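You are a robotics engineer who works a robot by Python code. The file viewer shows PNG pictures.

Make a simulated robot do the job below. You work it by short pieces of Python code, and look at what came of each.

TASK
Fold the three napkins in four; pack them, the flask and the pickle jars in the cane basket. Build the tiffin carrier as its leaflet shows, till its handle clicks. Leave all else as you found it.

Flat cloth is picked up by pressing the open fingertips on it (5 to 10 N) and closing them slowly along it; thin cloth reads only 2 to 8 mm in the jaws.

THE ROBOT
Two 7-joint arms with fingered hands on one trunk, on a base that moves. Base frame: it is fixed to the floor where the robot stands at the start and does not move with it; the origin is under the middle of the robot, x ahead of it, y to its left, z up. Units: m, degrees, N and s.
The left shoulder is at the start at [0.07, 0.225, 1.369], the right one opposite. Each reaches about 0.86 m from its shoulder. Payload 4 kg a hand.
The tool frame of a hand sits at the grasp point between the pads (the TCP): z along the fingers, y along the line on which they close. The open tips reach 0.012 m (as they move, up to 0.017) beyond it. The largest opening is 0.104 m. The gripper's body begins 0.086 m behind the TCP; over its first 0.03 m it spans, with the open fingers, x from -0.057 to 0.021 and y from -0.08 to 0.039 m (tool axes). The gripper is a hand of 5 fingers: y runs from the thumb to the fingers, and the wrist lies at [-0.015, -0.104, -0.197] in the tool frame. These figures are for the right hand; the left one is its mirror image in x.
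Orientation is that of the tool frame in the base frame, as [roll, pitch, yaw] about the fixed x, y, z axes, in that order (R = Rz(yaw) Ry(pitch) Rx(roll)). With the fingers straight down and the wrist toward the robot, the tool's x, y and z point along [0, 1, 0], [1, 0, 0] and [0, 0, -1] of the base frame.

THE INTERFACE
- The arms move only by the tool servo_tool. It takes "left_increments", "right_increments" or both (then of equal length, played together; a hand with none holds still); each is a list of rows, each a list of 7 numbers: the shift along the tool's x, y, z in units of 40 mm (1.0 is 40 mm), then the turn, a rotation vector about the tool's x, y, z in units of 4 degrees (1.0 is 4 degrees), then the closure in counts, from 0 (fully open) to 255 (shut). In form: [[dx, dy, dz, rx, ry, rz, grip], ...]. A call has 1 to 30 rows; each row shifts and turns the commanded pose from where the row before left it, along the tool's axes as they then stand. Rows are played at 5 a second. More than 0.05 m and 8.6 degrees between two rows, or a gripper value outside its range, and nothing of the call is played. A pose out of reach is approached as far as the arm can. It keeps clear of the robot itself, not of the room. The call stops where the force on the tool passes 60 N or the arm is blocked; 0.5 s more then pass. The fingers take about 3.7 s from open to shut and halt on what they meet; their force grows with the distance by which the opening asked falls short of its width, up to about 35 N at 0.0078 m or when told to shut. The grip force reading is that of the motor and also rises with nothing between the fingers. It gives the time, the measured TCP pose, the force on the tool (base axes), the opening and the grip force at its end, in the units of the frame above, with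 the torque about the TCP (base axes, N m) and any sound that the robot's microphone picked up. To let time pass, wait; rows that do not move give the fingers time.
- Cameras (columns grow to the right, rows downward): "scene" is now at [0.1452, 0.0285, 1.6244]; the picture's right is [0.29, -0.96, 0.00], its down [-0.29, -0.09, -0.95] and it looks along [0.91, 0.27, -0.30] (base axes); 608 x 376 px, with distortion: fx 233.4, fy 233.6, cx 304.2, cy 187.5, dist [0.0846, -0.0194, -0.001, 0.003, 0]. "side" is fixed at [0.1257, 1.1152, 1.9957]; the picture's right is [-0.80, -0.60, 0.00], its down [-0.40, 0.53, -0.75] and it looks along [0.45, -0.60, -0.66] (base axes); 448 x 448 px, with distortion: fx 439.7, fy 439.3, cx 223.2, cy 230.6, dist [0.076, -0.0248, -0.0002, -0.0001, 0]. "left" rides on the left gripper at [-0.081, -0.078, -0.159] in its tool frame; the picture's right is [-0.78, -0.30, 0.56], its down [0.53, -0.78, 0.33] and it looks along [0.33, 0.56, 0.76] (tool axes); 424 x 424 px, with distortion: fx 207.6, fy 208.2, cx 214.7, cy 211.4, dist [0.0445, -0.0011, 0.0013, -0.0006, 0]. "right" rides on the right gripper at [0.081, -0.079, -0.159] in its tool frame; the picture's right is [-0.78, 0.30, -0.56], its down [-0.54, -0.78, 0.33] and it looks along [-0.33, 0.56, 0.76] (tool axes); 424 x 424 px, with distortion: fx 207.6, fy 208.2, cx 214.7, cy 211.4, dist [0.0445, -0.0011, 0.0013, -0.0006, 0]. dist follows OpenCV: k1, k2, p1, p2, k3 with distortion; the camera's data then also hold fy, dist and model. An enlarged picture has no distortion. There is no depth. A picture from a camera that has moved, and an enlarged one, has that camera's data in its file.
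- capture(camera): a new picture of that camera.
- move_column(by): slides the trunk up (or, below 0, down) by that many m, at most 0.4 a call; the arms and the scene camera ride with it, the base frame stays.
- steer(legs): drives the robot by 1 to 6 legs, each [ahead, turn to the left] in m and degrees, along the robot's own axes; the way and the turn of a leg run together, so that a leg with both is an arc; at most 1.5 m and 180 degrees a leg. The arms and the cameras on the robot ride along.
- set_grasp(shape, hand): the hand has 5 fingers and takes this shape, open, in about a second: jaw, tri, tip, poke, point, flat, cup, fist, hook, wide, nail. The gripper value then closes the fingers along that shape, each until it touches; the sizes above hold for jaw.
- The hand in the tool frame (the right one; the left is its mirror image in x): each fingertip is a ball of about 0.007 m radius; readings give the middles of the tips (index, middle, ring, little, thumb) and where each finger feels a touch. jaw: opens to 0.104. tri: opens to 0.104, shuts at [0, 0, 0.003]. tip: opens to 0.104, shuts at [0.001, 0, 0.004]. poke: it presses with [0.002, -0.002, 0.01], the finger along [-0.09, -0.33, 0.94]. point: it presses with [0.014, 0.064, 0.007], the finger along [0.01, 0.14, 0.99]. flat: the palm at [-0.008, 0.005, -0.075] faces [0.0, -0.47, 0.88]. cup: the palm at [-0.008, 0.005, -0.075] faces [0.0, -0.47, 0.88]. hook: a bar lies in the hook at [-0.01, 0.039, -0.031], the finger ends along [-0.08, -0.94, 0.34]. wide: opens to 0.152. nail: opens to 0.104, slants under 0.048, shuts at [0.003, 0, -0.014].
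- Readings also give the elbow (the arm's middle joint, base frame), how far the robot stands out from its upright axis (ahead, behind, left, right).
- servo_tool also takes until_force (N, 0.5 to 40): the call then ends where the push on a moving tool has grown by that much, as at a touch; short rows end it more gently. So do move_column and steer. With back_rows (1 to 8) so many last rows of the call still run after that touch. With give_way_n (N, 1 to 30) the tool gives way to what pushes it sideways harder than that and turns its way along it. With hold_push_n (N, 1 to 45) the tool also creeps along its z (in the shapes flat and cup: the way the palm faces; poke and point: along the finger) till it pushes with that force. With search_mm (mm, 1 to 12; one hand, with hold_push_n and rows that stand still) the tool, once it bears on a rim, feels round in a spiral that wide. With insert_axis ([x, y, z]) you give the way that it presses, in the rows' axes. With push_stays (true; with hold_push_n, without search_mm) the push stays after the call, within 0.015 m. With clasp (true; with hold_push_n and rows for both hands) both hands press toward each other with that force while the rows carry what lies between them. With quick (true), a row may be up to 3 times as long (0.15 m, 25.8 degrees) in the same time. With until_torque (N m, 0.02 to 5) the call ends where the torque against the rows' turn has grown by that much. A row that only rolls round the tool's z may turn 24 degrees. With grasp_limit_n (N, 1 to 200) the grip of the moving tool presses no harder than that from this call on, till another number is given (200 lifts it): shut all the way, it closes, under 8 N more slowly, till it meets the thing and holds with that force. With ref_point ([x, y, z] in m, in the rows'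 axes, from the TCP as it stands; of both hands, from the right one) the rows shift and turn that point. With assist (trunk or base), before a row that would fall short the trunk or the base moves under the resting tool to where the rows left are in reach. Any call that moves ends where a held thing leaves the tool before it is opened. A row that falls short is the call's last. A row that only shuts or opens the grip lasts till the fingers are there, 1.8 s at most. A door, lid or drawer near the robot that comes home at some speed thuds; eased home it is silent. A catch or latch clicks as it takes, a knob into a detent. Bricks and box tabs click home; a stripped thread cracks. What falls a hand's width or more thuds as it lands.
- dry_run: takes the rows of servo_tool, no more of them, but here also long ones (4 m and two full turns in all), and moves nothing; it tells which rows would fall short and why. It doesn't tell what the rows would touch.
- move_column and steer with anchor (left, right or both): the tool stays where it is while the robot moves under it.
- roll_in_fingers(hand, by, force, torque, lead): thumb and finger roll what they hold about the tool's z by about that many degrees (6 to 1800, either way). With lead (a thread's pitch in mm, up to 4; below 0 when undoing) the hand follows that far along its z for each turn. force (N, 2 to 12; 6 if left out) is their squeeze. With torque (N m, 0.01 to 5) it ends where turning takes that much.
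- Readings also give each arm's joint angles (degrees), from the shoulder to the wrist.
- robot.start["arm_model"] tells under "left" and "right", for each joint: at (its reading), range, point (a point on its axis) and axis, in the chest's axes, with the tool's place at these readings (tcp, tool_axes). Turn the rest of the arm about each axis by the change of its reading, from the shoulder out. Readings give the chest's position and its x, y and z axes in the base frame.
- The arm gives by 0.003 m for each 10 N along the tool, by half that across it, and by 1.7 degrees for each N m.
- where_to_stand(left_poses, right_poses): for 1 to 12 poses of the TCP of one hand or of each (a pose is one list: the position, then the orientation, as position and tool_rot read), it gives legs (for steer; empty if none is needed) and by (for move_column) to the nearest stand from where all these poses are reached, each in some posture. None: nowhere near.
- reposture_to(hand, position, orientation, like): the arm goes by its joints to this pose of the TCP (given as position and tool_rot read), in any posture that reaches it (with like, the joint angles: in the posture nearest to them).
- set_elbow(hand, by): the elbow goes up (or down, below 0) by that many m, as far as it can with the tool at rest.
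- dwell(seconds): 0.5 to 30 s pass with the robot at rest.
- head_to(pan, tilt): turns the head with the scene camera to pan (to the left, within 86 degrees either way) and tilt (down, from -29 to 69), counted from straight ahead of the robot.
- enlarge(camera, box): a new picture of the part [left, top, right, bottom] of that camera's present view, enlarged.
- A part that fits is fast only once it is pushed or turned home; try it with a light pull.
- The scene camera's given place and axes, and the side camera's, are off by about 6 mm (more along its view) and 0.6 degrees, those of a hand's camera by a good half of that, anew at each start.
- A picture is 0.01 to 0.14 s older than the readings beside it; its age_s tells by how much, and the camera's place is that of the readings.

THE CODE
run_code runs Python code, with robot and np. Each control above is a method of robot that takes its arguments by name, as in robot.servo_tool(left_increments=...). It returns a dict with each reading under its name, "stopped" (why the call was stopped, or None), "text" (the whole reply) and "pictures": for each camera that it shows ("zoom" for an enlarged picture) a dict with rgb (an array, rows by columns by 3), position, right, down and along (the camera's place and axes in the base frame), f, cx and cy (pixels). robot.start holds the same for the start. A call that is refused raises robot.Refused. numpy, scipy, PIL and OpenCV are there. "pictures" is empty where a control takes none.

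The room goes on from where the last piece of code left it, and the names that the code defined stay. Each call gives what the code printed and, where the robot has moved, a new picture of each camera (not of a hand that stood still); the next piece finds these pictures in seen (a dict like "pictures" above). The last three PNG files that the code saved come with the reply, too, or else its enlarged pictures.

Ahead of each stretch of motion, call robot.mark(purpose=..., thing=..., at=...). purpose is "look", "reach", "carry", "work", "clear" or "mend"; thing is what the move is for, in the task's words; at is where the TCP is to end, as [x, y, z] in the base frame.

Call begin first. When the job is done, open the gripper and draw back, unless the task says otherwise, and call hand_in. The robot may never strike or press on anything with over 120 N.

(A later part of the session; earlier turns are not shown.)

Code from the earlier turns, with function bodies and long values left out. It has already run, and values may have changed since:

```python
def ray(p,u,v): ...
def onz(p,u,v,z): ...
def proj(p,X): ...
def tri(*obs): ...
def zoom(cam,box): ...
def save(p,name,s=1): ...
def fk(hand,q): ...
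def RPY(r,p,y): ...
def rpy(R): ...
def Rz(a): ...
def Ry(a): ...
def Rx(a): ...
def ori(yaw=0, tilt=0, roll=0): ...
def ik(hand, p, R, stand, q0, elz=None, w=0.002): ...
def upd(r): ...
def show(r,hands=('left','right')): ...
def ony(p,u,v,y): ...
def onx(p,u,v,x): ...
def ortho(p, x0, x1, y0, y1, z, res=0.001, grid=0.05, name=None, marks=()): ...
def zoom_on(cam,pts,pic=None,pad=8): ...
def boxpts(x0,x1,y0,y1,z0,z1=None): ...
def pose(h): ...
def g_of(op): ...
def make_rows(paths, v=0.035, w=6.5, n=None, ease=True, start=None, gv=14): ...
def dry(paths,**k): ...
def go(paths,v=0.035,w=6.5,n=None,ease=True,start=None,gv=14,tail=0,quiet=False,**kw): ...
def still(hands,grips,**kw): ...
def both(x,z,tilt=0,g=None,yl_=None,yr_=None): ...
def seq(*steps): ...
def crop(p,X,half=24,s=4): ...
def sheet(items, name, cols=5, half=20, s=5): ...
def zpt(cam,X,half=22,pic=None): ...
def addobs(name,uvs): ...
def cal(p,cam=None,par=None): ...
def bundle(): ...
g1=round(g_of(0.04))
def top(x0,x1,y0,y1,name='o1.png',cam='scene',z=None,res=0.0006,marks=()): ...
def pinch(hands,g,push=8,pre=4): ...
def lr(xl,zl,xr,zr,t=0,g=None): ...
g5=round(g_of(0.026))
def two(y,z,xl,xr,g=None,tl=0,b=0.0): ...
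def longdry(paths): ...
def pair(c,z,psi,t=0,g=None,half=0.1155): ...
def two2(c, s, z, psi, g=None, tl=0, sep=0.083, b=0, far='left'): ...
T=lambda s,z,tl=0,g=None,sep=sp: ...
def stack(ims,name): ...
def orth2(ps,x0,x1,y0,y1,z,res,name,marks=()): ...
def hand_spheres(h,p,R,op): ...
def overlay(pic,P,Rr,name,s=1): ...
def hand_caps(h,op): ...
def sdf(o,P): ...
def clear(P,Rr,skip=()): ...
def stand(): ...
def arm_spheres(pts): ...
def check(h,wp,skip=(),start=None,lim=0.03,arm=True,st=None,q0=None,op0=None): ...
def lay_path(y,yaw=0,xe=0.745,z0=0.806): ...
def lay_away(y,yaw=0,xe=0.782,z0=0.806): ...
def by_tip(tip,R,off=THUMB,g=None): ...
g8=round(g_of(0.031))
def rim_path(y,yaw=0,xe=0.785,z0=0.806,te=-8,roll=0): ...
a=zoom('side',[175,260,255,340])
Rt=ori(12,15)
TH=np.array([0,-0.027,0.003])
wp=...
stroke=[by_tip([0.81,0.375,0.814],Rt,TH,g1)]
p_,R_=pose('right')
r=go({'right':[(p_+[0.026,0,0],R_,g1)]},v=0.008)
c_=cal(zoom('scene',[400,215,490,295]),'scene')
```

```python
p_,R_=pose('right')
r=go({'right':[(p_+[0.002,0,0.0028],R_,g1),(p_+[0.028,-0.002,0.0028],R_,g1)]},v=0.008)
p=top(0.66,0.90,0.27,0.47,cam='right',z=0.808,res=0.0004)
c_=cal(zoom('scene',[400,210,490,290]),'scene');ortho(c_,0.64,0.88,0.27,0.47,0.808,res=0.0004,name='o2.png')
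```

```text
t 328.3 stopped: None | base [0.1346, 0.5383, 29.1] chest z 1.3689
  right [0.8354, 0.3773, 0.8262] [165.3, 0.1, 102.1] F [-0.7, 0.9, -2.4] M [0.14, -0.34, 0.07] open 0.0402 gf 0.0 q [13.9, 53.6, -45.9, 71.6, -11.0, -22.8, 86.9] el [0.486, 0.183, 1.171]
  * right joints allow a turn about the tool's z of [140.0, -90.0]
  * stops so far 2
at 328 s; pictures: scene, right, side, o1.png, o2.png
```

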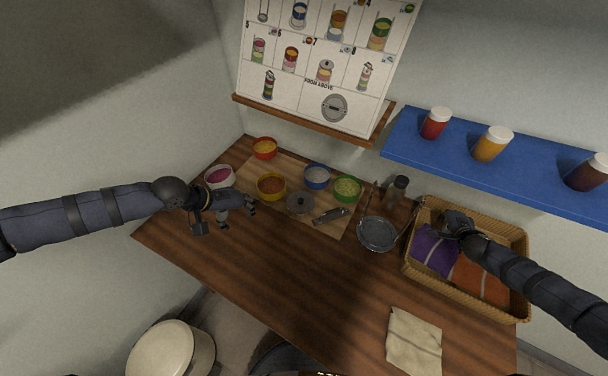

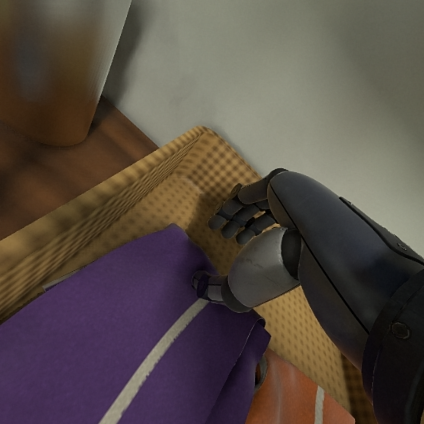

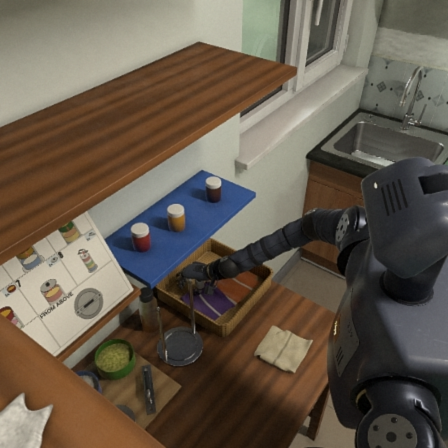

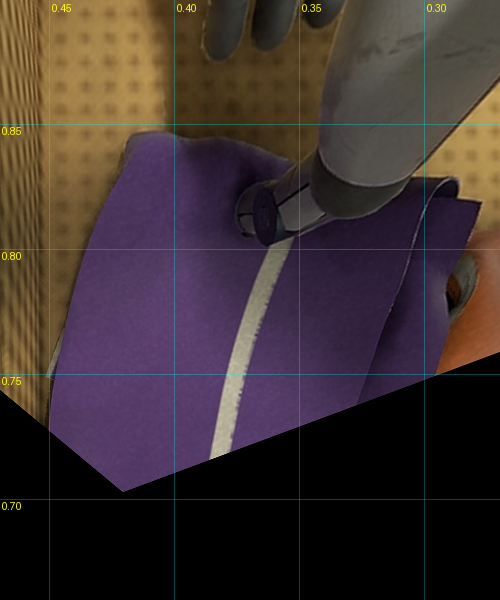

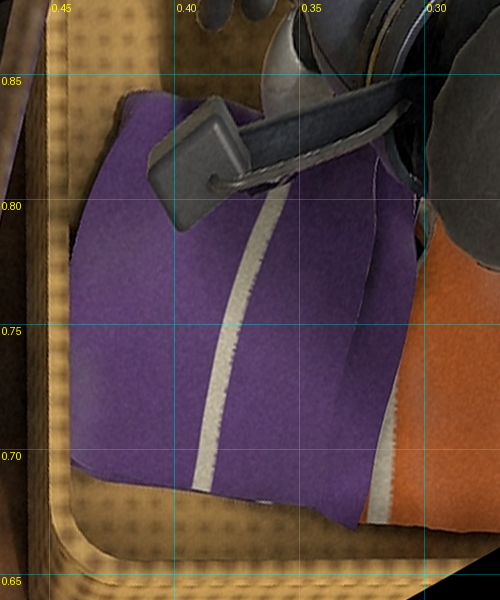

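```python
p_,R_=pose('right');yp=0.384
wp=[(p_+[-0.004,0,0.03],R_,g5),([0.73,yp,0.858],ori(5,5),g5),([0.708,yp,0.84],ori(3,1.3),g5),([0.707,yp,0.822],ori(3,1.3),g5)]
fold=[([0.72,yp,0.862],ori(3,10),255),([0.78,yp-0.004,0.90],ori(3,26)),([0.872,yp-0.012,0.906],ori(3,38)),([0.825,yp-0.006,0.885],ori(3,30)),([0.765,yp,0.848],ori(3,18)),([0.783,yp,0.824],ori(3,10))]
check('right',wp+fold,lim=0.03);r=longdry({'right':wp+fold})
robot.mark(purpose='mend',thing='folded purple napkin (take the top half by its edge)',at=[0.707,yp,0.817])
r=go({'right':wp},v=0.025,quiet=True)
r=pinch('right',g5,push=9)
p=top(0.64,0.88,0.27,0.47,cam='right',z=0.808,res=0.0004)
b=zoom('right',[110,150,290,330]);save(b,'b.png')
```

```text
{'table': (0.011, [0.707, 0.384, 0.823]), 'bkB': (0.027, [0.835, 0.377, 0.832]), 'bkfloor': (0.005, [0.707, 0.384, 0.823]), 'rodR': (0.021, [0.869, 0.372, 0.905])} ik miss 0.0 q [ 13.  57. -51.  84.  -6. -40.  94.]
['every row is in reach']
touch [([0.7078, 0.3845, 0.8173], [-2.9, 1.2, 9.3])]
t 334.8 stopped: None | base [0.1346, 0.5383, 29.1] chest z 1.3692
  right [0.7079, 0.3857, 0.8184] [178.2, -0.2, 92.8] F [-1.2, 1.2, 7.1] M [0.04, -0.12, 0.07] open 0.0 gf 34.7 q [5.5, 59.9, -49.3, 94.6, 0.8, -45.6, 90.7] el [0.467, 0.149, 1.192]
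  * left_mean force [0.6, -0.7, 0.43]
  * right_mean force [-1.63, 2.27, 9.02]
  * right joints allow a turn about the tool's z of [180.0, -330.0]
  * stops so far 2
[[[0.0058, -0.0032, 0.0016], [-0.01, 0.0062, 0.0047], [-0.0262, -0.0001, 0.0006], [-0.0433, 0.0014, -0.0118], [-0.0031, -0.0024, 0.0013]]]
at 335 s; pictures: scene, right, side, o1.png, b.png
```

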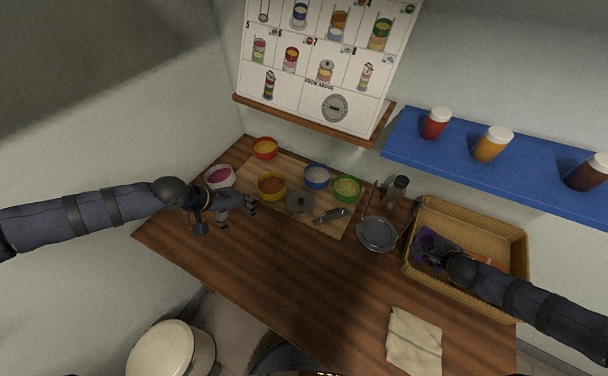

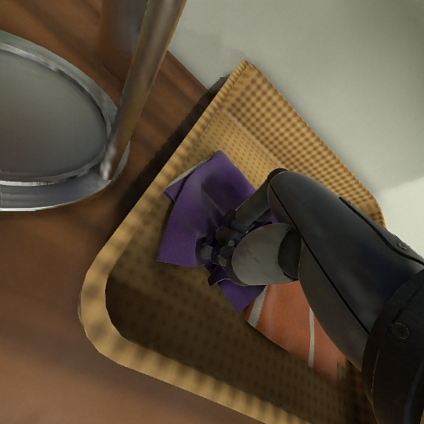

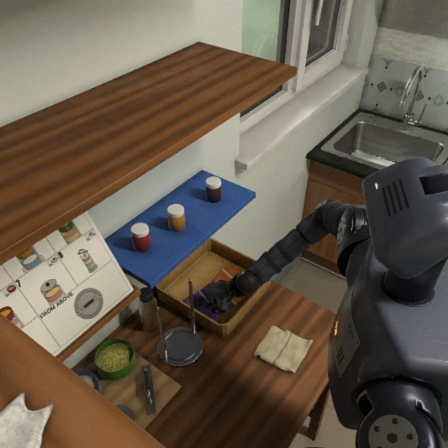

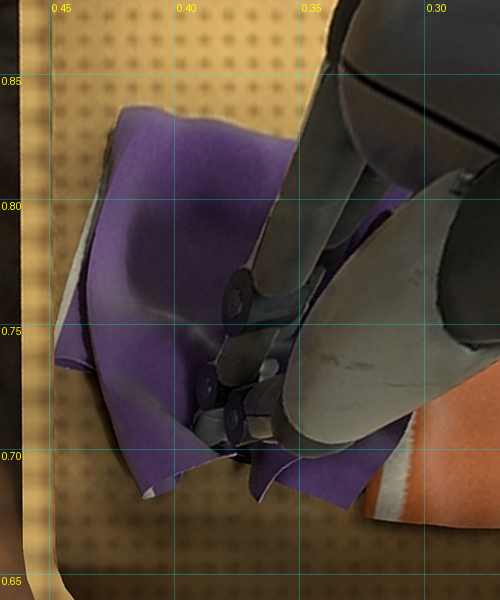

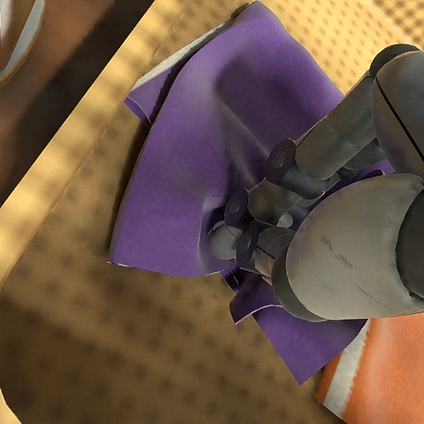

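```python
r=go({'right':[([0.712,yp,0.842],ori(3,5),255),([0.735,yp-0.001,0.875],ori(3,14))]},v=0.016)
b=zoom('right',[110,130,310,330]);a=zoom('side',[175,260,255,340])
```

```text
t 337.0 stopped: None | base [0.1346, 0.5383, 29.1] chest z 1.3692
  right [0.7347, 0.3814, 0.8707] [166.3, 0.0, 93.2] F [-1.1, 0.8, -1.7] M [0.03, -0.18, -0.05] open 0.0 gf 35.0 q [0.2, 63.2, -43.8, 101.5, -13.8, -49.2, 99.8] el [0.459, 0.133, 1.208]
  * right joints allow a turn about the tool's z of [150.0, -320.0]
  * stops so far 2
at 337 s; pictures: scene, right, side, 415_zoom.png, 416_zoom.png
```

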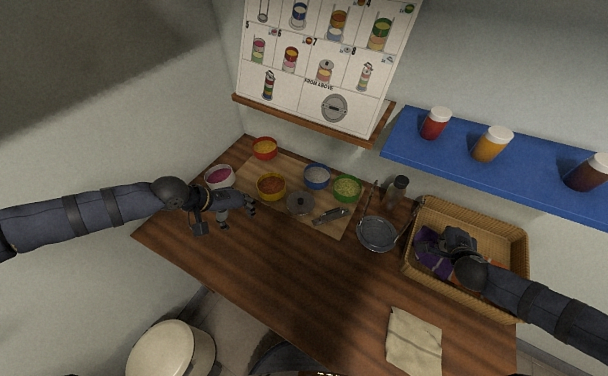

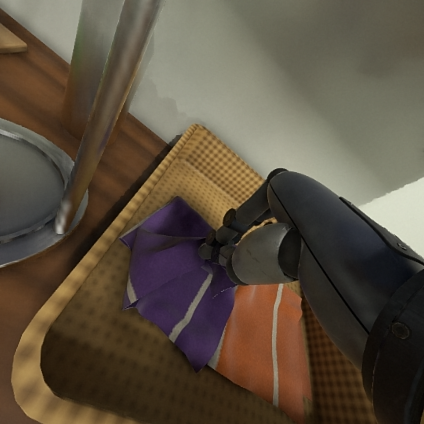

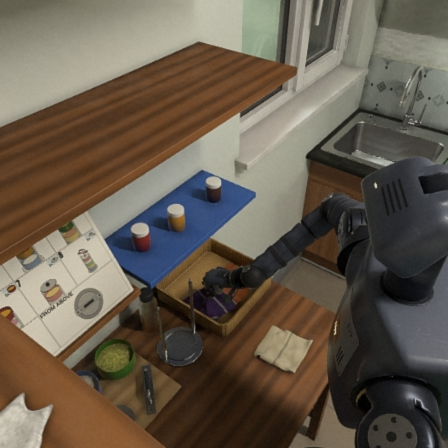

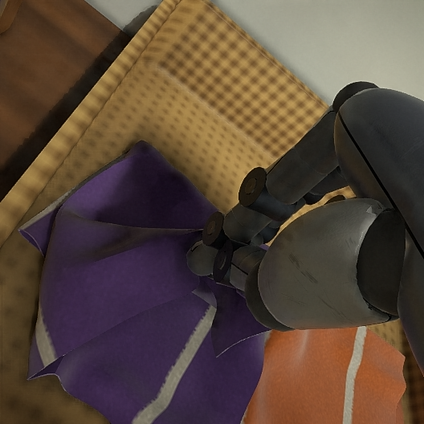

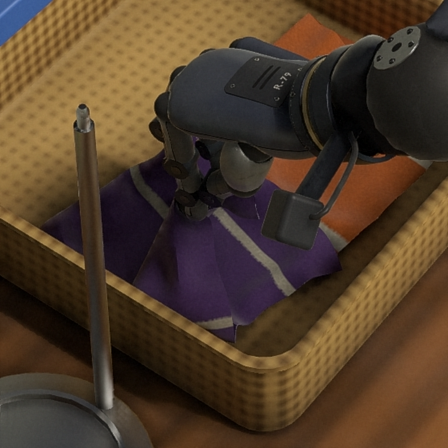

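```python
robot.mark(purpose='mend',thing='folded purple napkin (set the layer back)',at=[0.712,0.379,0.826])
r=go({'right':[([0.712,0.372,0.85],ori(3,6),255),([0.704,0.370,0.834],ori(3,2)),([0.712,0.378,0.823],ori(3,0))]},v=0.012,quiet=True)
r=go({'right':[([0.712,0.378,0.827],ori(3,0),g5),([0.716,0.378,0.85],ori(3,3),g1),([0.735,0.372,0.885],ori(6,12),g1)]},v=0.018)
p=top(0.64,0.88,0.27,0.47,cam='right',z=0.808,res=0.0004)
b=zoom('right',[90,150,310,370]);save(b,'b.png',1.2);a=zoom('side',[175,260,255,340]);save(a,'a.png',1.2)
```

```text
t 342.5 stopped: None | base [0.1346, 0.5383, 29.1] chest z 1.3692
  right [0.7344, 0.3723, 0.8854] [167.9, 0.2, 96.4] F [-1.8, 0.8, 0.2] M [-0.11, -0.15, 0.08] open 0.0392 gf 0.1 q [0.3, 68.2, -44.3, 103.7, -10.0, -45.7, 98.4] el [0.465, 0.121, 1.234]
  * right joints allow a turn about the tool's z of [140.0, -320.0]
  * stops so far 2
at 343 s; pictures: scene, right, side, o1.png, b.png, a.png
```

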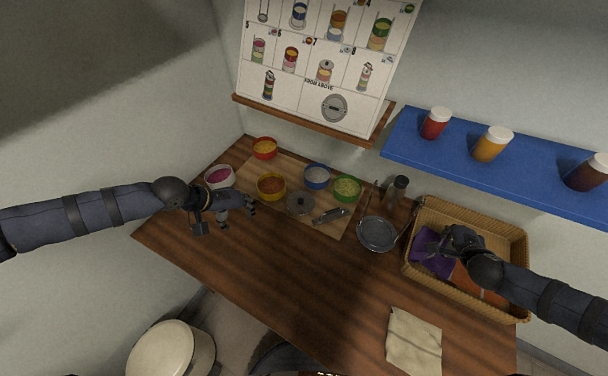

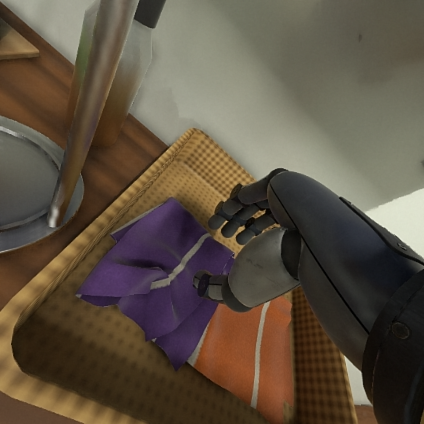

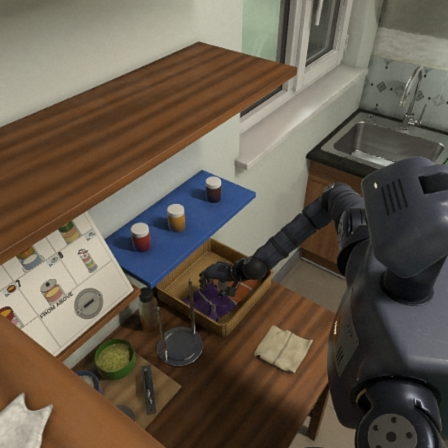

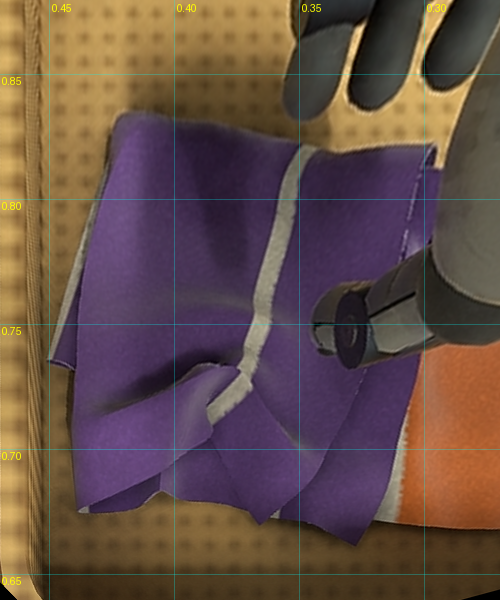

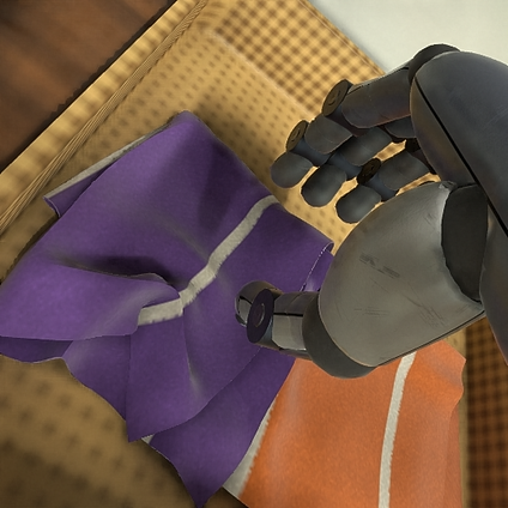

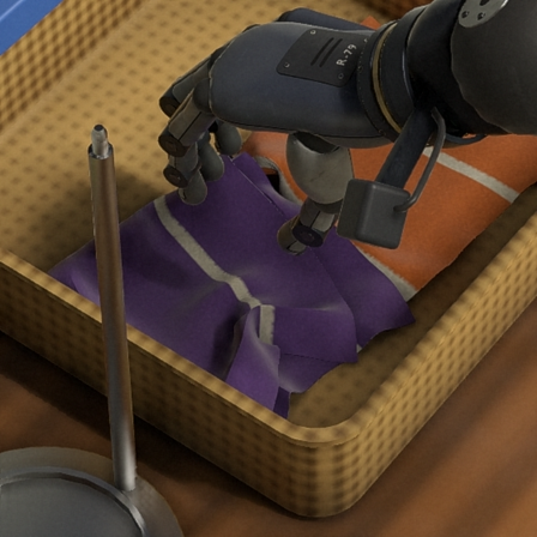

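```python
pk=np.array([0.811,0.358])
pick=[([0.805,0.359,0.865],ori(-2,3),g8),([*pk,0.842],ori(-4,-0.5),g8),([*pk,0.822],ori(-4,-0.5),g8)]
def lay_table(e,yaw):
    n=np.array([np.cos(np.radians(yaw)),np.sin(np.radians(yaw))]);e=np.array(e)
    W=[(-0.19,0.955,0),(-0.165,0.925,-2),(-0.11,0.895,-4),(-0.06,0.865,-7),(-0.022,0.837,-9),(0,0.823,-10)]
    return [([*(e+s*n),z],ori(yaw,t)) for s,z,t in W]
outp=[([0.76,0.36,0.90],ori(-3,5)),([0.68,0.37,0.995],ori(-5,15)),([0.56,0.45,1.0],ori(-20,15))]
for e,yw in (([0.57,0.56],-50),([0.56,0.53],-65),([0.585,0.60],-30)):
    n=np.array([np.cos(np.radians(yw)),np.sin(np.radians(yw))]);q=np.array(e)+0.005*n
    rp=[([*q,0.88],ori(yw)),([*q,0.90],ori(yw+90)),([*q,0.88],ori(yw+180)),([*q,0.813],ori(yw+180,2.6)),([*q,0.96],ori(yw+170,2.6))]
    print(e,yw);r=longdry({'right':pick+outp+lay_table(e,yw)+rp})
```

```text
[0.57, 0.56] -50
["right hand would fall short: row 7, 8, 9 (row 7: the arm would meet the robot's body; short by 0.106 m and 12.0 degrees; another posture of the arm reaches the last pose; with assist the robot looks for a place from which the rows are in reach)"]
[0.56, 0.53] -65
["right hand would fall short: row 7, 8, 9, 10 (row 7: the arm would meet the robot's body; short by 0.123 m and 22.0 degrees; another posture of the arm reaches the last pose; with assist the robot looks for a place from which the rows are in reach)"]
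[0.585, 0.6] -30
["right hand would fall short: row 7, 8 (row 7: the arm would meet the robot's body; short by 0.051 m and 3.0 degrees; another posture of the arm reaches the last pose; with assist the robot looks for a place from which the rows are in reach)"]
at 343 s; pictures: scene, side
```

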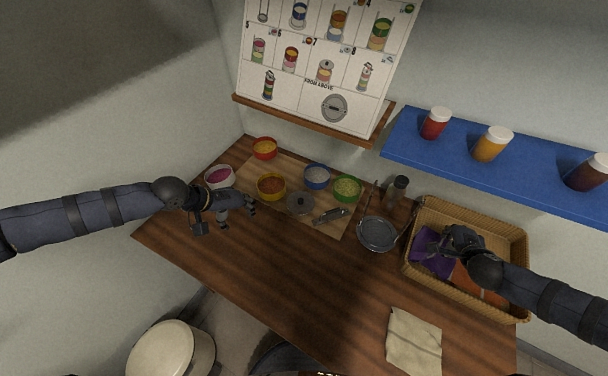

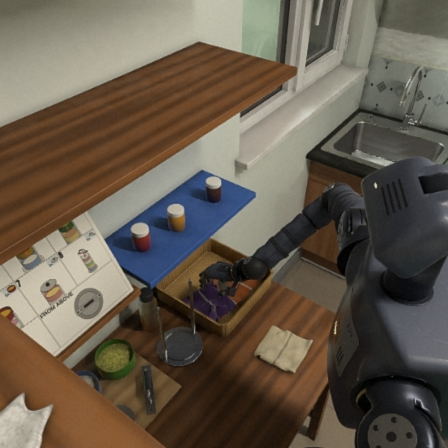

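```python
def lay_table(e,yaw,t0=-25):
    n=np.array([np.cos(np.radians(yaw)),np.sin(np.radians(yaw))]);e=np.array(e)
    W=[(-0.19,0.955,t0),(-0.165,0.925,t0),(-0.11,0.895,t0*0.85),(-0.06,0.865,t0*0.7),(-0.022,0.837,-13),(0,0.823,-12)]
    return [([*(e+s*n),z],ori(yaw,t)) for s,z,t in W]
outp=[([0.76,0.36,0.90],ori(-3,5)),([0.66,0.37,0.995],ori(-5,10)),([0.56,0.47,1.0],ori(-20,-10))]
for e,yw in (([0.57,0.56],-50),([0.56,0.53],-65),([0.58,0.60],-35),([0.57,0.64],-45)):
    n=np.array([np.cos(np.radians(yw)),np.sin(np.radians(yw))]);q=np.array(e)+0.005*n
    rp=[([*q,0.88],ori(yw)),([*q,0.90],ori(yw+90)),([*q,0.88],ori(yw+180)),([*q,0.813],ori(yw+180,2.6)),([*q,0.96],ori(yw+170,2.6))]
    print(e,yw);r=longdry({'right':pick+outp+lay_table(e,yw)+rp});check('right',pick+outp+lay_table(e,yw)+rp,arm=False,lim=0.03,skip=('table','bkfloor'))
```

```text
[0.57, 0.56] -50
['every row is in reach']
{'blue': (0.028, [0.573, 0.556, 0.96]), 'rodR': (0.012, [0.573, 0.556, 0.814])} ik miss 0 q [  0.  68. -44. 104. -10. -46.  98.]
[0.56, 0.53] -65
['every row is in reach']
{'rodR': (0.017, [0.801, 0.358, 0.838])} ik miss 0 q [  0.  68. -44. 104. -10. -46.  98.]
[0.58, 0.6] -35
['every row is in reach']
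{'blue': (-0.003, [0.584, 0.597, 0.96]), 'rodR': (0.008, [0.584, 0.597, 0.854]), 'framebase': (0.029, [0.584, 0.597, 0.814])} ik miss 0 q [  0.  68. -44. 104. -10. -46.  98.]
[0.57, 0.64] -45
['every row is in reach']
{'blue': (0.02, [0.574, 0.636, 0.96]), 'rodL': (0.029, [0.574, 0.636, 0.848]), 'rodR': (0.017, [0.8, 0.358, 0.84])} ik miss 0 q [  0.  68. -44. 104. -10. -46.  98.]
at 343 s; pictures: scene, side
```

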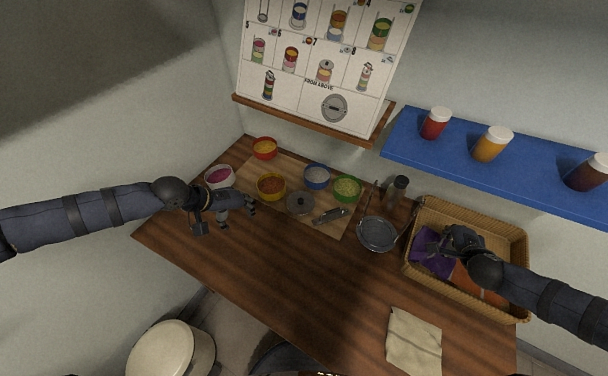

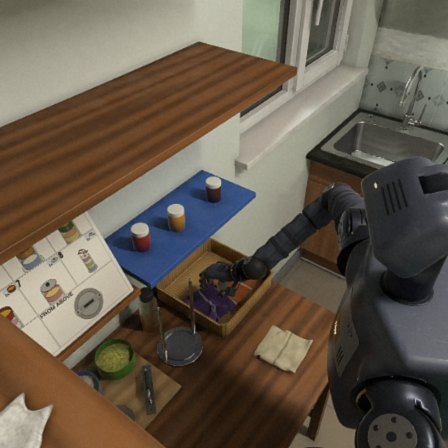

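```python
robot.mark(purpose='mend',thing='folded purple napkin (take it out to even it)',at=[*pk,0.817])
r=go({'right':pick},v=0.025,quiet=True)
r=pinch('right',g8,push=9)
b=zoom('right',[110,150,290,330])
```

```text
touch [([0.8114, 0.3584, 0.8172], [0.4, 1.1, 7.8])]
t 348.4 stopped: None | base [0.1346, 0.5382, 29.1] chest z 1.3693
  right [0.8112, 0.3585, 0.8166] [-179.6, -0.1, 85.8] F [-0.2, 2.4, 9.4] M [-0.26, 0.47, 0.02] open 0.0 gf 35.1 q [19.2, 54.2, -48.9, 72.8, 19.3, -39.9, 73.6] el [0.501, 0.19, 1.18]
  * left_mean force [0.2, -0.18, 0.23]
  * right_mean force [0.96, 2.15, 8.3]
  * right_touch [None, [-0.0076, -0.0018, 0.0124], None, None, None]
  * right joints allow a turn about the tool's z of [100.0, -30.0]
  * stops so far 2
[[[0.0068, -0.0005, 0.0033], [-0.0128, 0.0011, 0.0036], [-0.0285, 0.0001, 0.0008], [-0.0427, 0.0022, -0.0121], [0.0008, -0.0131, 0.0019]]]
at 348 s; pictures: scene, right, side, 437_zoom.png
```

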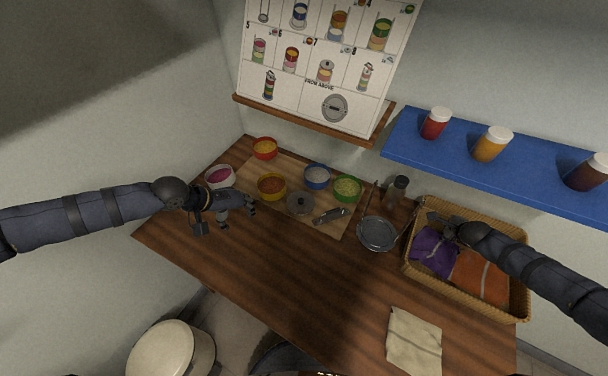

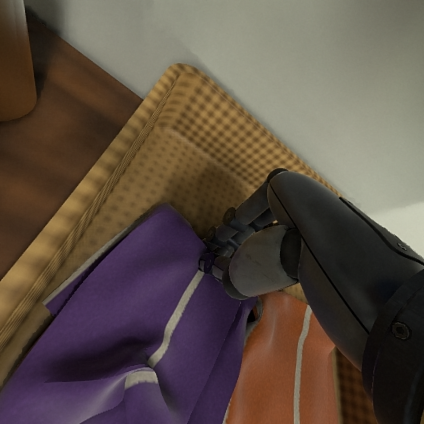

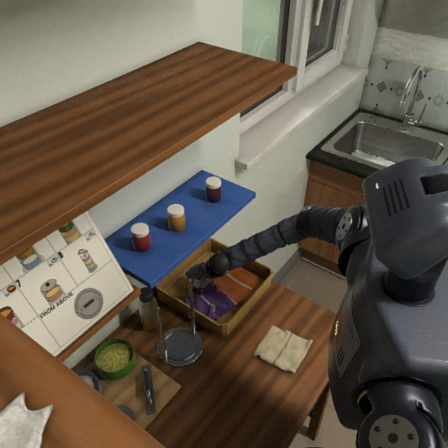

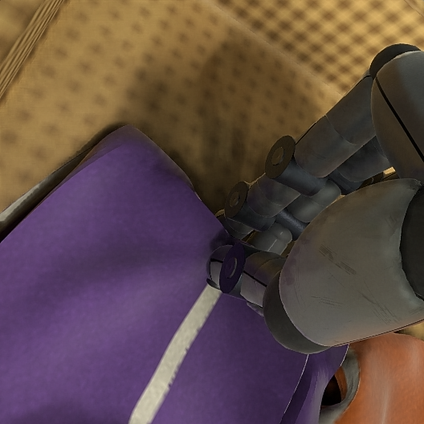

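```python
def lay_table(e,yaw,t0=-25):
    n=np.array([np.cos(np.radians(yaw)),np.sin(np.radians(yaw))]);e=np.array(e)
    W=[(-0.19,0.955,t0),(-0.165,0.918,t0),(-0.125,0.893,t0*0.9),(-0.07,0.876,t0*0.7),(-0.028,0.843,-14),(0,0.823,-12)]
    return [([*(e+s*n),z],ori(yaw,t)) for s,z,t in W]
e=np.array([0.545,0.545]);yw=-65
outp=[([0.79,0.358,0.85],ori(-3,6),255),([0.74,0.36,0.915],ori(-3,13)),([0.655,0.375,1.0],ori(-6,10)),([0.555,0.50,0.995],ori(-22,-10)),([0.485,0.67,0.975],ori(-52,-23))]
L=lay_table(e,yw)
check('right',outp+L,lim=0.03,skip=('table','bkfloor'));r=longdry({'right':outp+L})
robot.mark(purpose='mend',thing='folded purple napkin (lay it on the table)',at=[*e,0.823])
if 'every row' in r['text']:
    r=go({'right':outp+L[:1]},v=0.03)
    r=go({'right':L[1:]},v=0.018)
    p=top(0.38,0.64,0.45,0.72,res=0.0005)
    b=zoom('right',[30,150,300,420]);save(b,'b.png')
```

```text
{'rodR': (0.018, [0.806, 0.358, 0.825])} ik miss 0.0003 q [ 33.  35. -80.  99.  32. -98. 162.]
['every row is in reach']
t 353.7 stopped: None | base [0.1346, 0.5383, 29.1] chest z 1.3692
  right [0.4642, 0.7163, 0.952] [-154.6, 0.3, 25.1] F [-0.1, -0.3, -1.7] M [0.1, 0.07, 0.13] open 0.0 gf 35.0 q [38.8, 14.7, -70.9, 105.7, 40.6, -114.3, 170.2] el [0.518, 0.421, 1.121]
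  * right joints allow a turn about the tool's z of [0.0, -360.0]
  * stops so far 2
t 357.4 stopped: None | base [0.1346, 0.5383, 29.1] chest z 1.3694
  right [0.5461, 0.5448, 0.8231] [-168.2, -0.2, 25.1] F [-0.1, 1.5, -0.3] M [-0.06, 0.11, 0.01] open 0.0 gf 35.2 q [31.0, 35.1, -77.6, 99.4, 30.3, -99.1, 160.4] el [0.519, 0.298, 1.131]
  * right joints allow a turn about the tool's z of [40.0, -360.0]
  * stops so far 2
at 357 s; pictures: scene, right, side, o1.png, b.png
```

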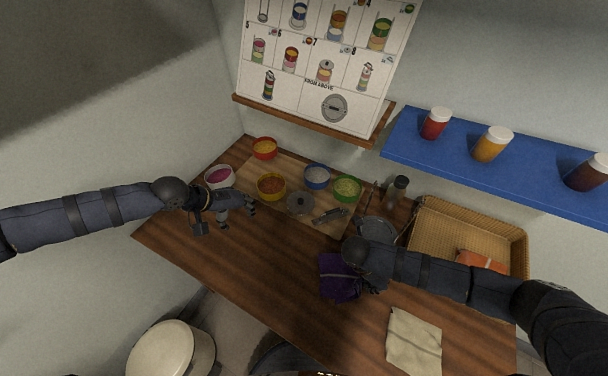

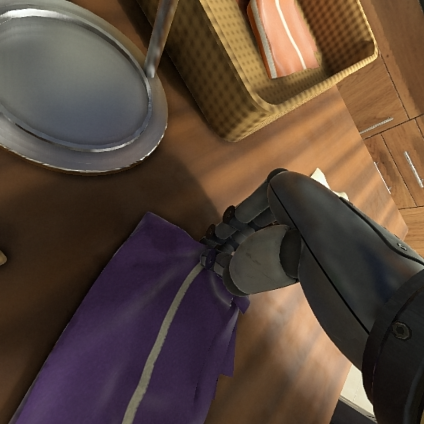

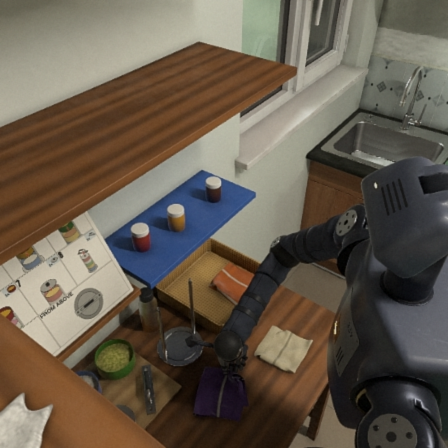

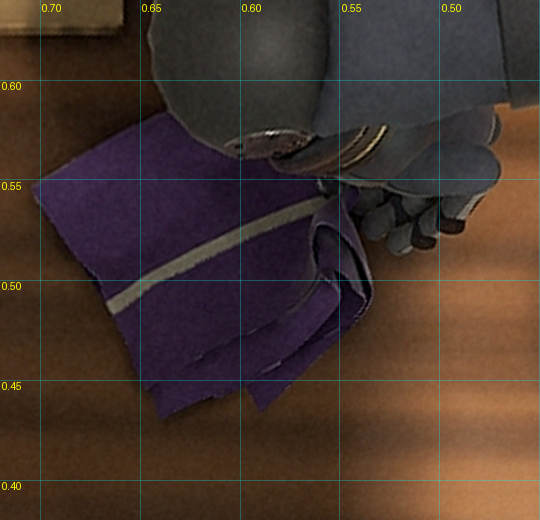

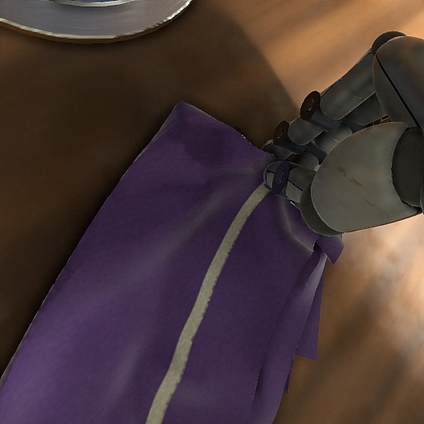

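```python
q=np.array([0.548,0.538])
wp=[([0.548,0.541,0.828],ori(-65,-10),g1),([0.548,0.54,0.875],ori(-60,-3),g1),([0.54,0.535,0.895],ori(25,0),g8),([0.545,0.54,0.875],ori(112,2.6),g8)]
check('right',wp,lim=0.03,skip=('table',));r=dry({'right':wp},w=8)
r=go({'right':wp},v=0.03,w=8)
p=top(0.40,0.64,0.47,0.73,res=0.0005,cam='right')
p=top(0.40,0.64,0.47,0.73,res=0.0005,name='o2.png')
```

```text
{} ik miss 0.0 q [  82.   51. -142.  103.  -13.    9.   64.]
32 rows: every row is in reach
right fingertips at the last pose, as now bent (base frame): [[0.536, 0.541, 0.875], [0.555, 0.543, 0.874], [0.571, 0.546, 0.878], [0.585, 0.551, 0.891], [0.544, 0.531, 0.877]]
t 365.0 stopped: None | base [0.1346, 0.5383, 29.1] chest z 1.3692
  right [0.5449, 0.5397, 0.8749] [177.6, 0.0, -158.0] F [-2.1, 0.7, 0.3] M [-0.02, -0.17, 0.01] open 0.03 gf 0.0 q [82.4, 50.5, -143.1, 103.5, -8.5, 8.3, 60.0] el [0.613, 0.266, 1.325]
  * right joints allow a turn about the tool's z of [180.0, -250.0]
  * stops so far 2
at 365 s; pictures: scene, right, side, o1.png, o2.png
```

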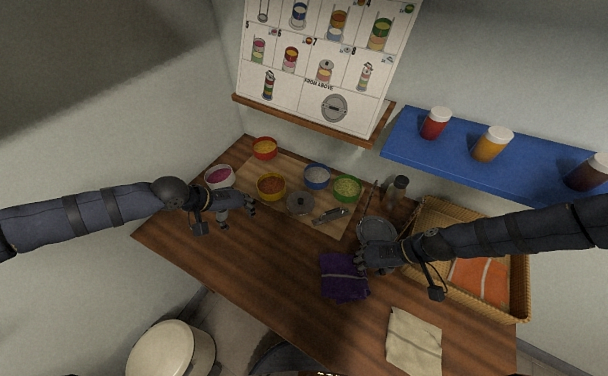

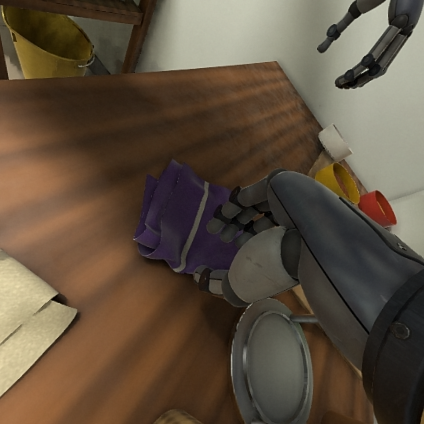

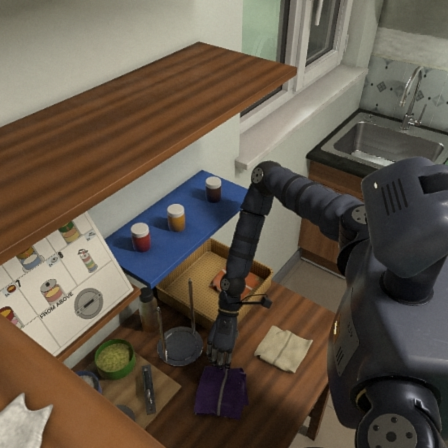

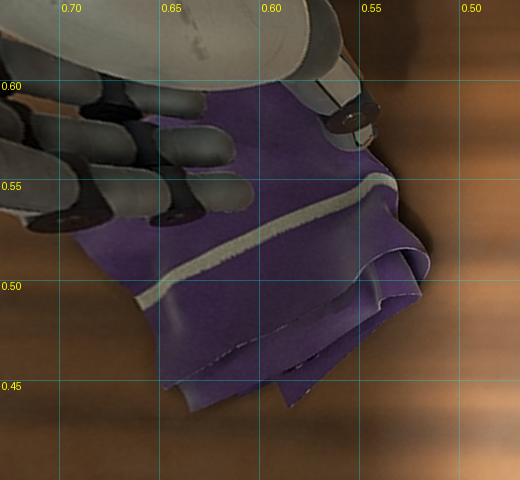

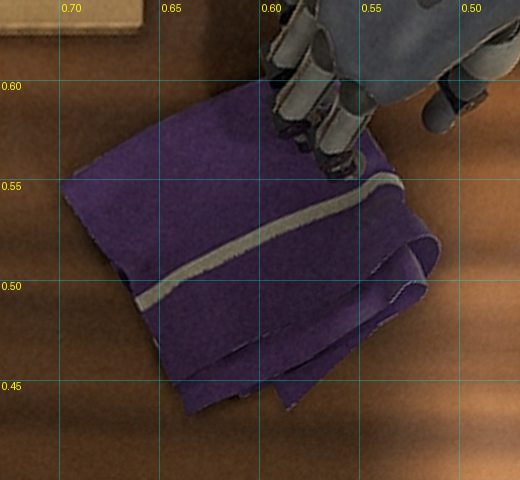

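```python
pk=np.array([0.551,0.546])
r=go({'right':[([*pk,0.845],ori(116,2.6),g8),([*pk,0.818],ori(116,2.6),g8)]},v=0.02,quiet=True)
r=pinch('right',g8,push=10)
p=top(0.40,0.64,0.47,0.73,res=0.0005,cam='right')
p=top(0.40,0.64,0.47,0.73,res=0.0005,name='o2.png')
```

```text
touch [([0.5506, 0.5468, 0.8127], [-0.1, 0.9, 6.7])]
t 370.4 stopped: None | base [0.1346, 0.5383, 29.1] chest z 1.3693
  right [0.5502, 0.5478, 0.8135] [177.0, -0.1, -154.0] F [-1.5, 0.5, 8.5] M [-0.14, 0.04, 0.23] open 0.0 gf 34.6 q [68.8, 45.4, -134.0, 89.0, -8.5, 15.1, 54.5] el [0.607, 0.288, 1.269]
  * left_mean force [-0.65, -0.52, 0.31]
  * right_mean force [-0.33, 1.19, 7.15]
  * right joints allow a turn about the tool's z of [210.0, -240.0]
  * stops so far 2
[[[0.0074, 0.0006, 0.0038], [-0.0119, 0.0, 0.0046], [-0.0281, -0.0002, 0.001], [-0.0428, 0.0029, -0.0135], [-0.0004, -0.0071, 0.0031]]]
at 370 s; pictures: scene, right, side, o1.png, o2.png
```

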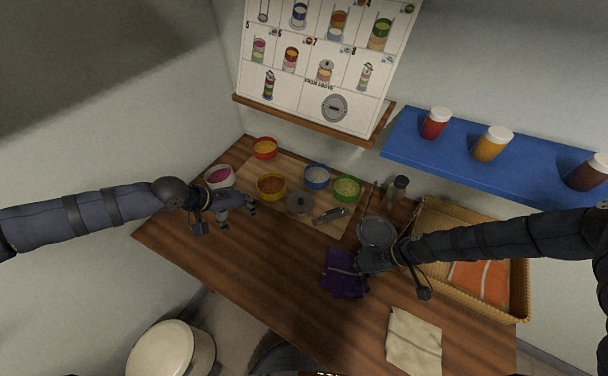

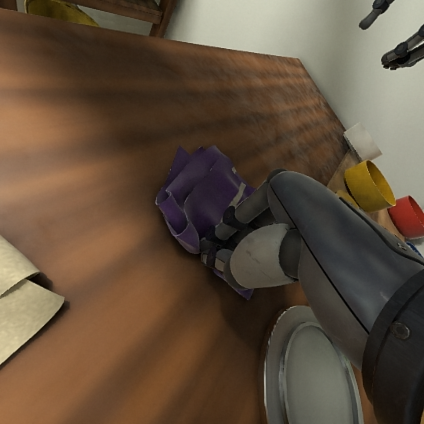

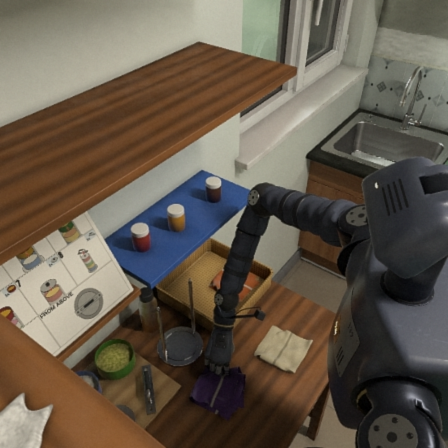

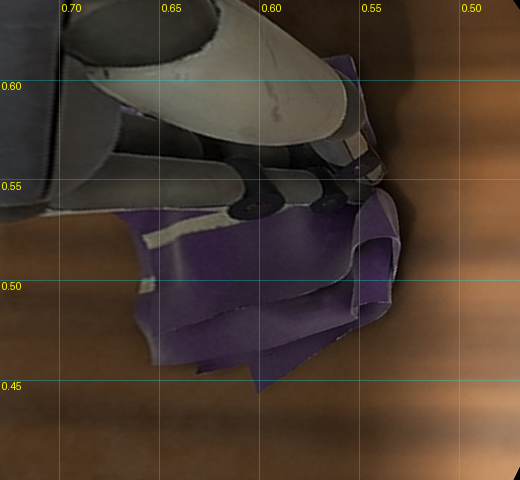

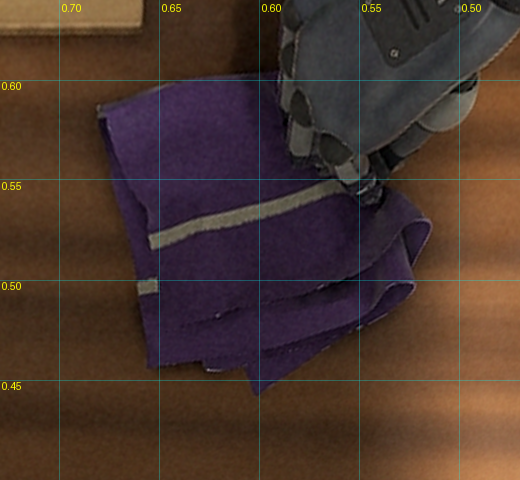

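```python
robot.mark(purpose='carry',thing='folded purple napkin to the basket',at=[0.785,0.368,0.828])
yL=0.366
carry=[([0.544,0.56,0.885],ori(113,3),255),([0.53,0.545,0.958],ori(88,4)),([0.535,0.46,0.966],ori(38,5,1)),([0.575,yL,0.962],ori(2,4,3))]
check('right',carry+rim_path(yL,0,roll=4),lim=0.035,skip=('table','bkfloor'));r=dry({'right':carry},v=0.03,w=7)
if 'every row' in r['text']:
    r=go({'right':carry},v=0.03,w=7)
    a=zoom('side',[200,260,300,360]);b=zoom('right',[110,170,300,360])
    r=dry({'right':rim_path(yL,0,roll=4)},v=0.02)
```

```text
{'rodR': (0.028, [0.779, 0.366, 0.836]), 'arm:blue': (0.01, [0.785, 0.366, 0.828])} ik miss 0.0 q [  72.   58. -132.   77.   29.  -22.  110.]
21 rows: every row is in reach
right fingertips at the last pose, as now bent (base frame): [[0.576, 0.373, 0.956], [0.575, 0.354, 0.955], [0.576, 0.338, 0.957], [0.577, 0.322, 0.97], [0.568, 0.366, 0.956]]
t 375.5 stopped: None | base [0.1346, 0.5383, 29.1] chest z 1.3692
  right [0.5743, 0.3664, 0.9588] [175.7, -2.6, 92.0] F [-1.0, 1.7, -1.2] M [-0.25, -0.29, -0.01] open 0.0 gf 35.1 q [52.5, 87.6, -115.8, 137.1, -12.3, -66.1, 122.1] el [0.483, 0.099, 1.343]
  * right joints allow a turn about the tool's z of [70.0, -310.0]
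  * stops so far 2
15 rows: every row is in reach
right fingertips at the last pose, as now bent (base frame): [[0.785, 0.373, 0.825], [0.785, 0.353, 0.822], [0.785, 0.338, 0.825], [0.789, 0.322, 0.838], [0.786, 0.365, 0.828]]
at 376 s; pictures: scene, right, side, 464_zoom.png, 465_zoom.png
```

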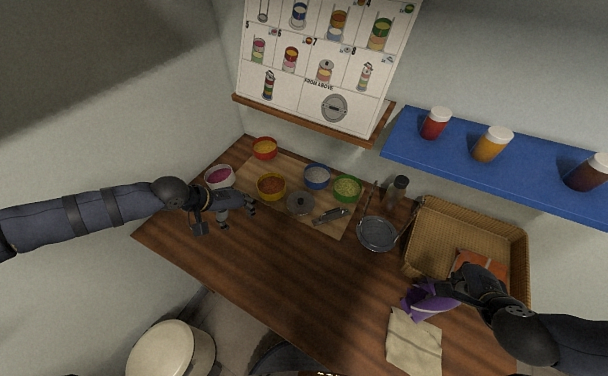

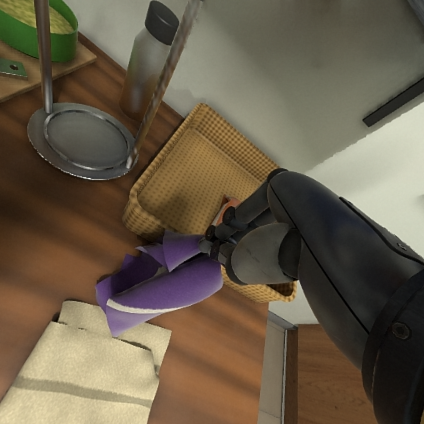

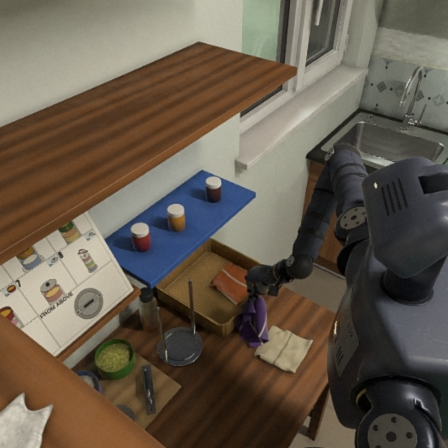

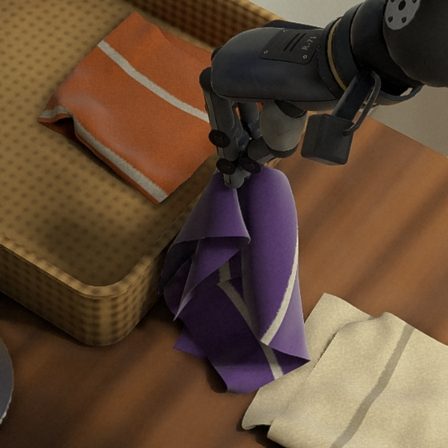

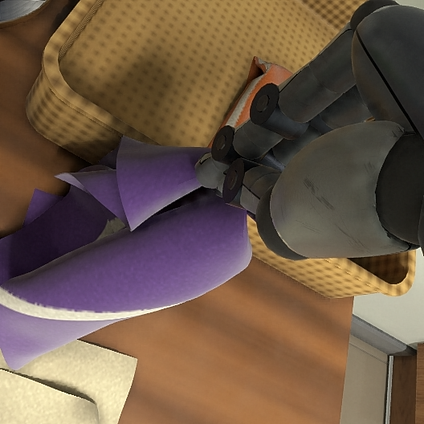

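```python
robot.mark(purpose='mend',thing='purple napkin (fallen open, to be folded anew)',at=[0.56,0.60,1.03])
wp=[([0.585,0.385,1.02],ori(5,14,2),255),([0.575,0.50,1.035],ori(15,16)),([0.56,0.62,1.035],ori(25,16))]
check('right',wp,lim=0.04,skip=('table',));r=dry({'right':wp},v=0.03)
if 'every row' in r['text']:
    r=go({'right':wp},v=0.03)
    bx=boxpts(0.48,0.64,0.54,0.70,0.82,1.03)
    a=cal(zoom_on('side',bx),'side');b=cal(zoom('right',[60,170,280,390]),'right');c_=cal(zoom_on('left',bx),'left')
    save(a,'a.png',1.2);save(b,'b.png',1.2);save(c_,'c.png',1.2)
```

```text
{} ik miss 0.0226 q [ 34.  46. -77. 138.  -9. -93.  83.]
13 rows: right hand would fall short: row 3, 4, 5, 6 (row 3: joint 4 at its end (1 is at the shoulder); short by 0.01 m and 2.0 degrees; another posture of the arm reaches the last pose; with assist the robot looks for a place from which the rows are in reach)
right fingertips at the last pose, as now bent (base frame): [[0.56, 0.627, 1.033], [0.568, 0.609, 1.032], [0.573, 0.594, 1.035], [0.578, 0.58, 1.049], [0.562, 0.619, 1.037]]
at 376 s; pictures: scene, side
```

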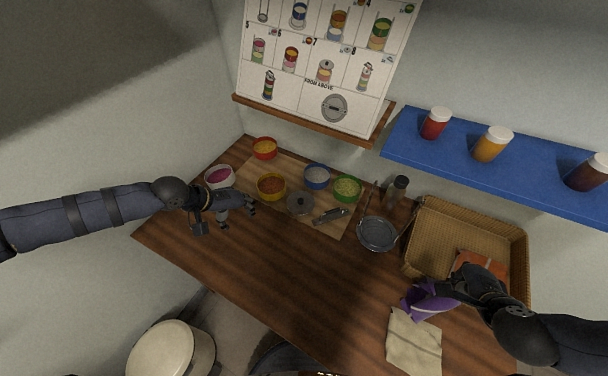

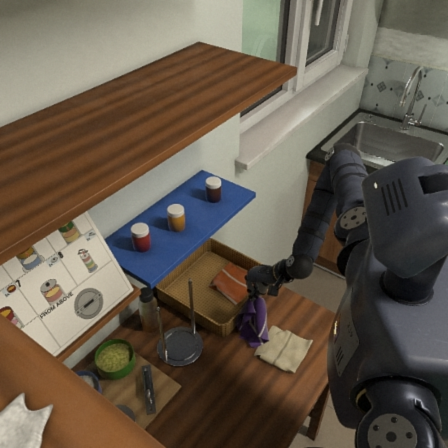

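```python
wp=[([0.592,0.38,1.015],ori(8,30,2),255),([0.59,0.50,1.03],ori(20,33)),([0.565,0.63,1.035],ori(32,28))]
check('right',wp,lim=0.04,skip=('table',));r=dry({'right':wp},v=0.03)
if 'every row' in r['text']:
    r=go({'right':wp},v=0.03)
    bx=boxpts(0.48,0.64,0.55,0.71,0.82,1.03)
    a=cal(zoom_on('side',bx),'side');b=cal(zoom('right',[60,170,300,410]),'right');c_=cal(zoom_on('left',bx),'left')
    save(a,'a.png',1.2);save(b,'b.png',1.2);save(c_,'c.png',1.2)
```

```text
{} ik miss 0.0 q [  57.   47. -109.  136.  -23.  -90.  102.]
15 rows: every row is in reach
right fingertips at the last pose, as now bent (base frame): [[0.564, 0.637, 1.033], [0.575, 0.62, 1.032], [0.581, 0.606, 1.035], [0.585, 0.59, 1.049], [0.567, 0.629, 1.037]]
t 379.0 stopped: None | base [0.1346, 0.5383, 29.1] chest z 1.3687
  right [0.5652, 0.6297, 1.0366] [152.2, -0.1, 121.9] F [1.4, 1.6, -0.2] M [-0.23, 0.24, -0.03] open 0.0 gf 34.5 q [56.7, 47.8, -109.0, 136.5, -22.4, -89.7, 101.7] el [0.587, 0.269, 1.234]
  * right joints allow a turn about the tool's z of [90.0, -90.0]
  * stops so far 2
at 379 s; pictures: scene, right, side, a.png, b.png, c.png
```

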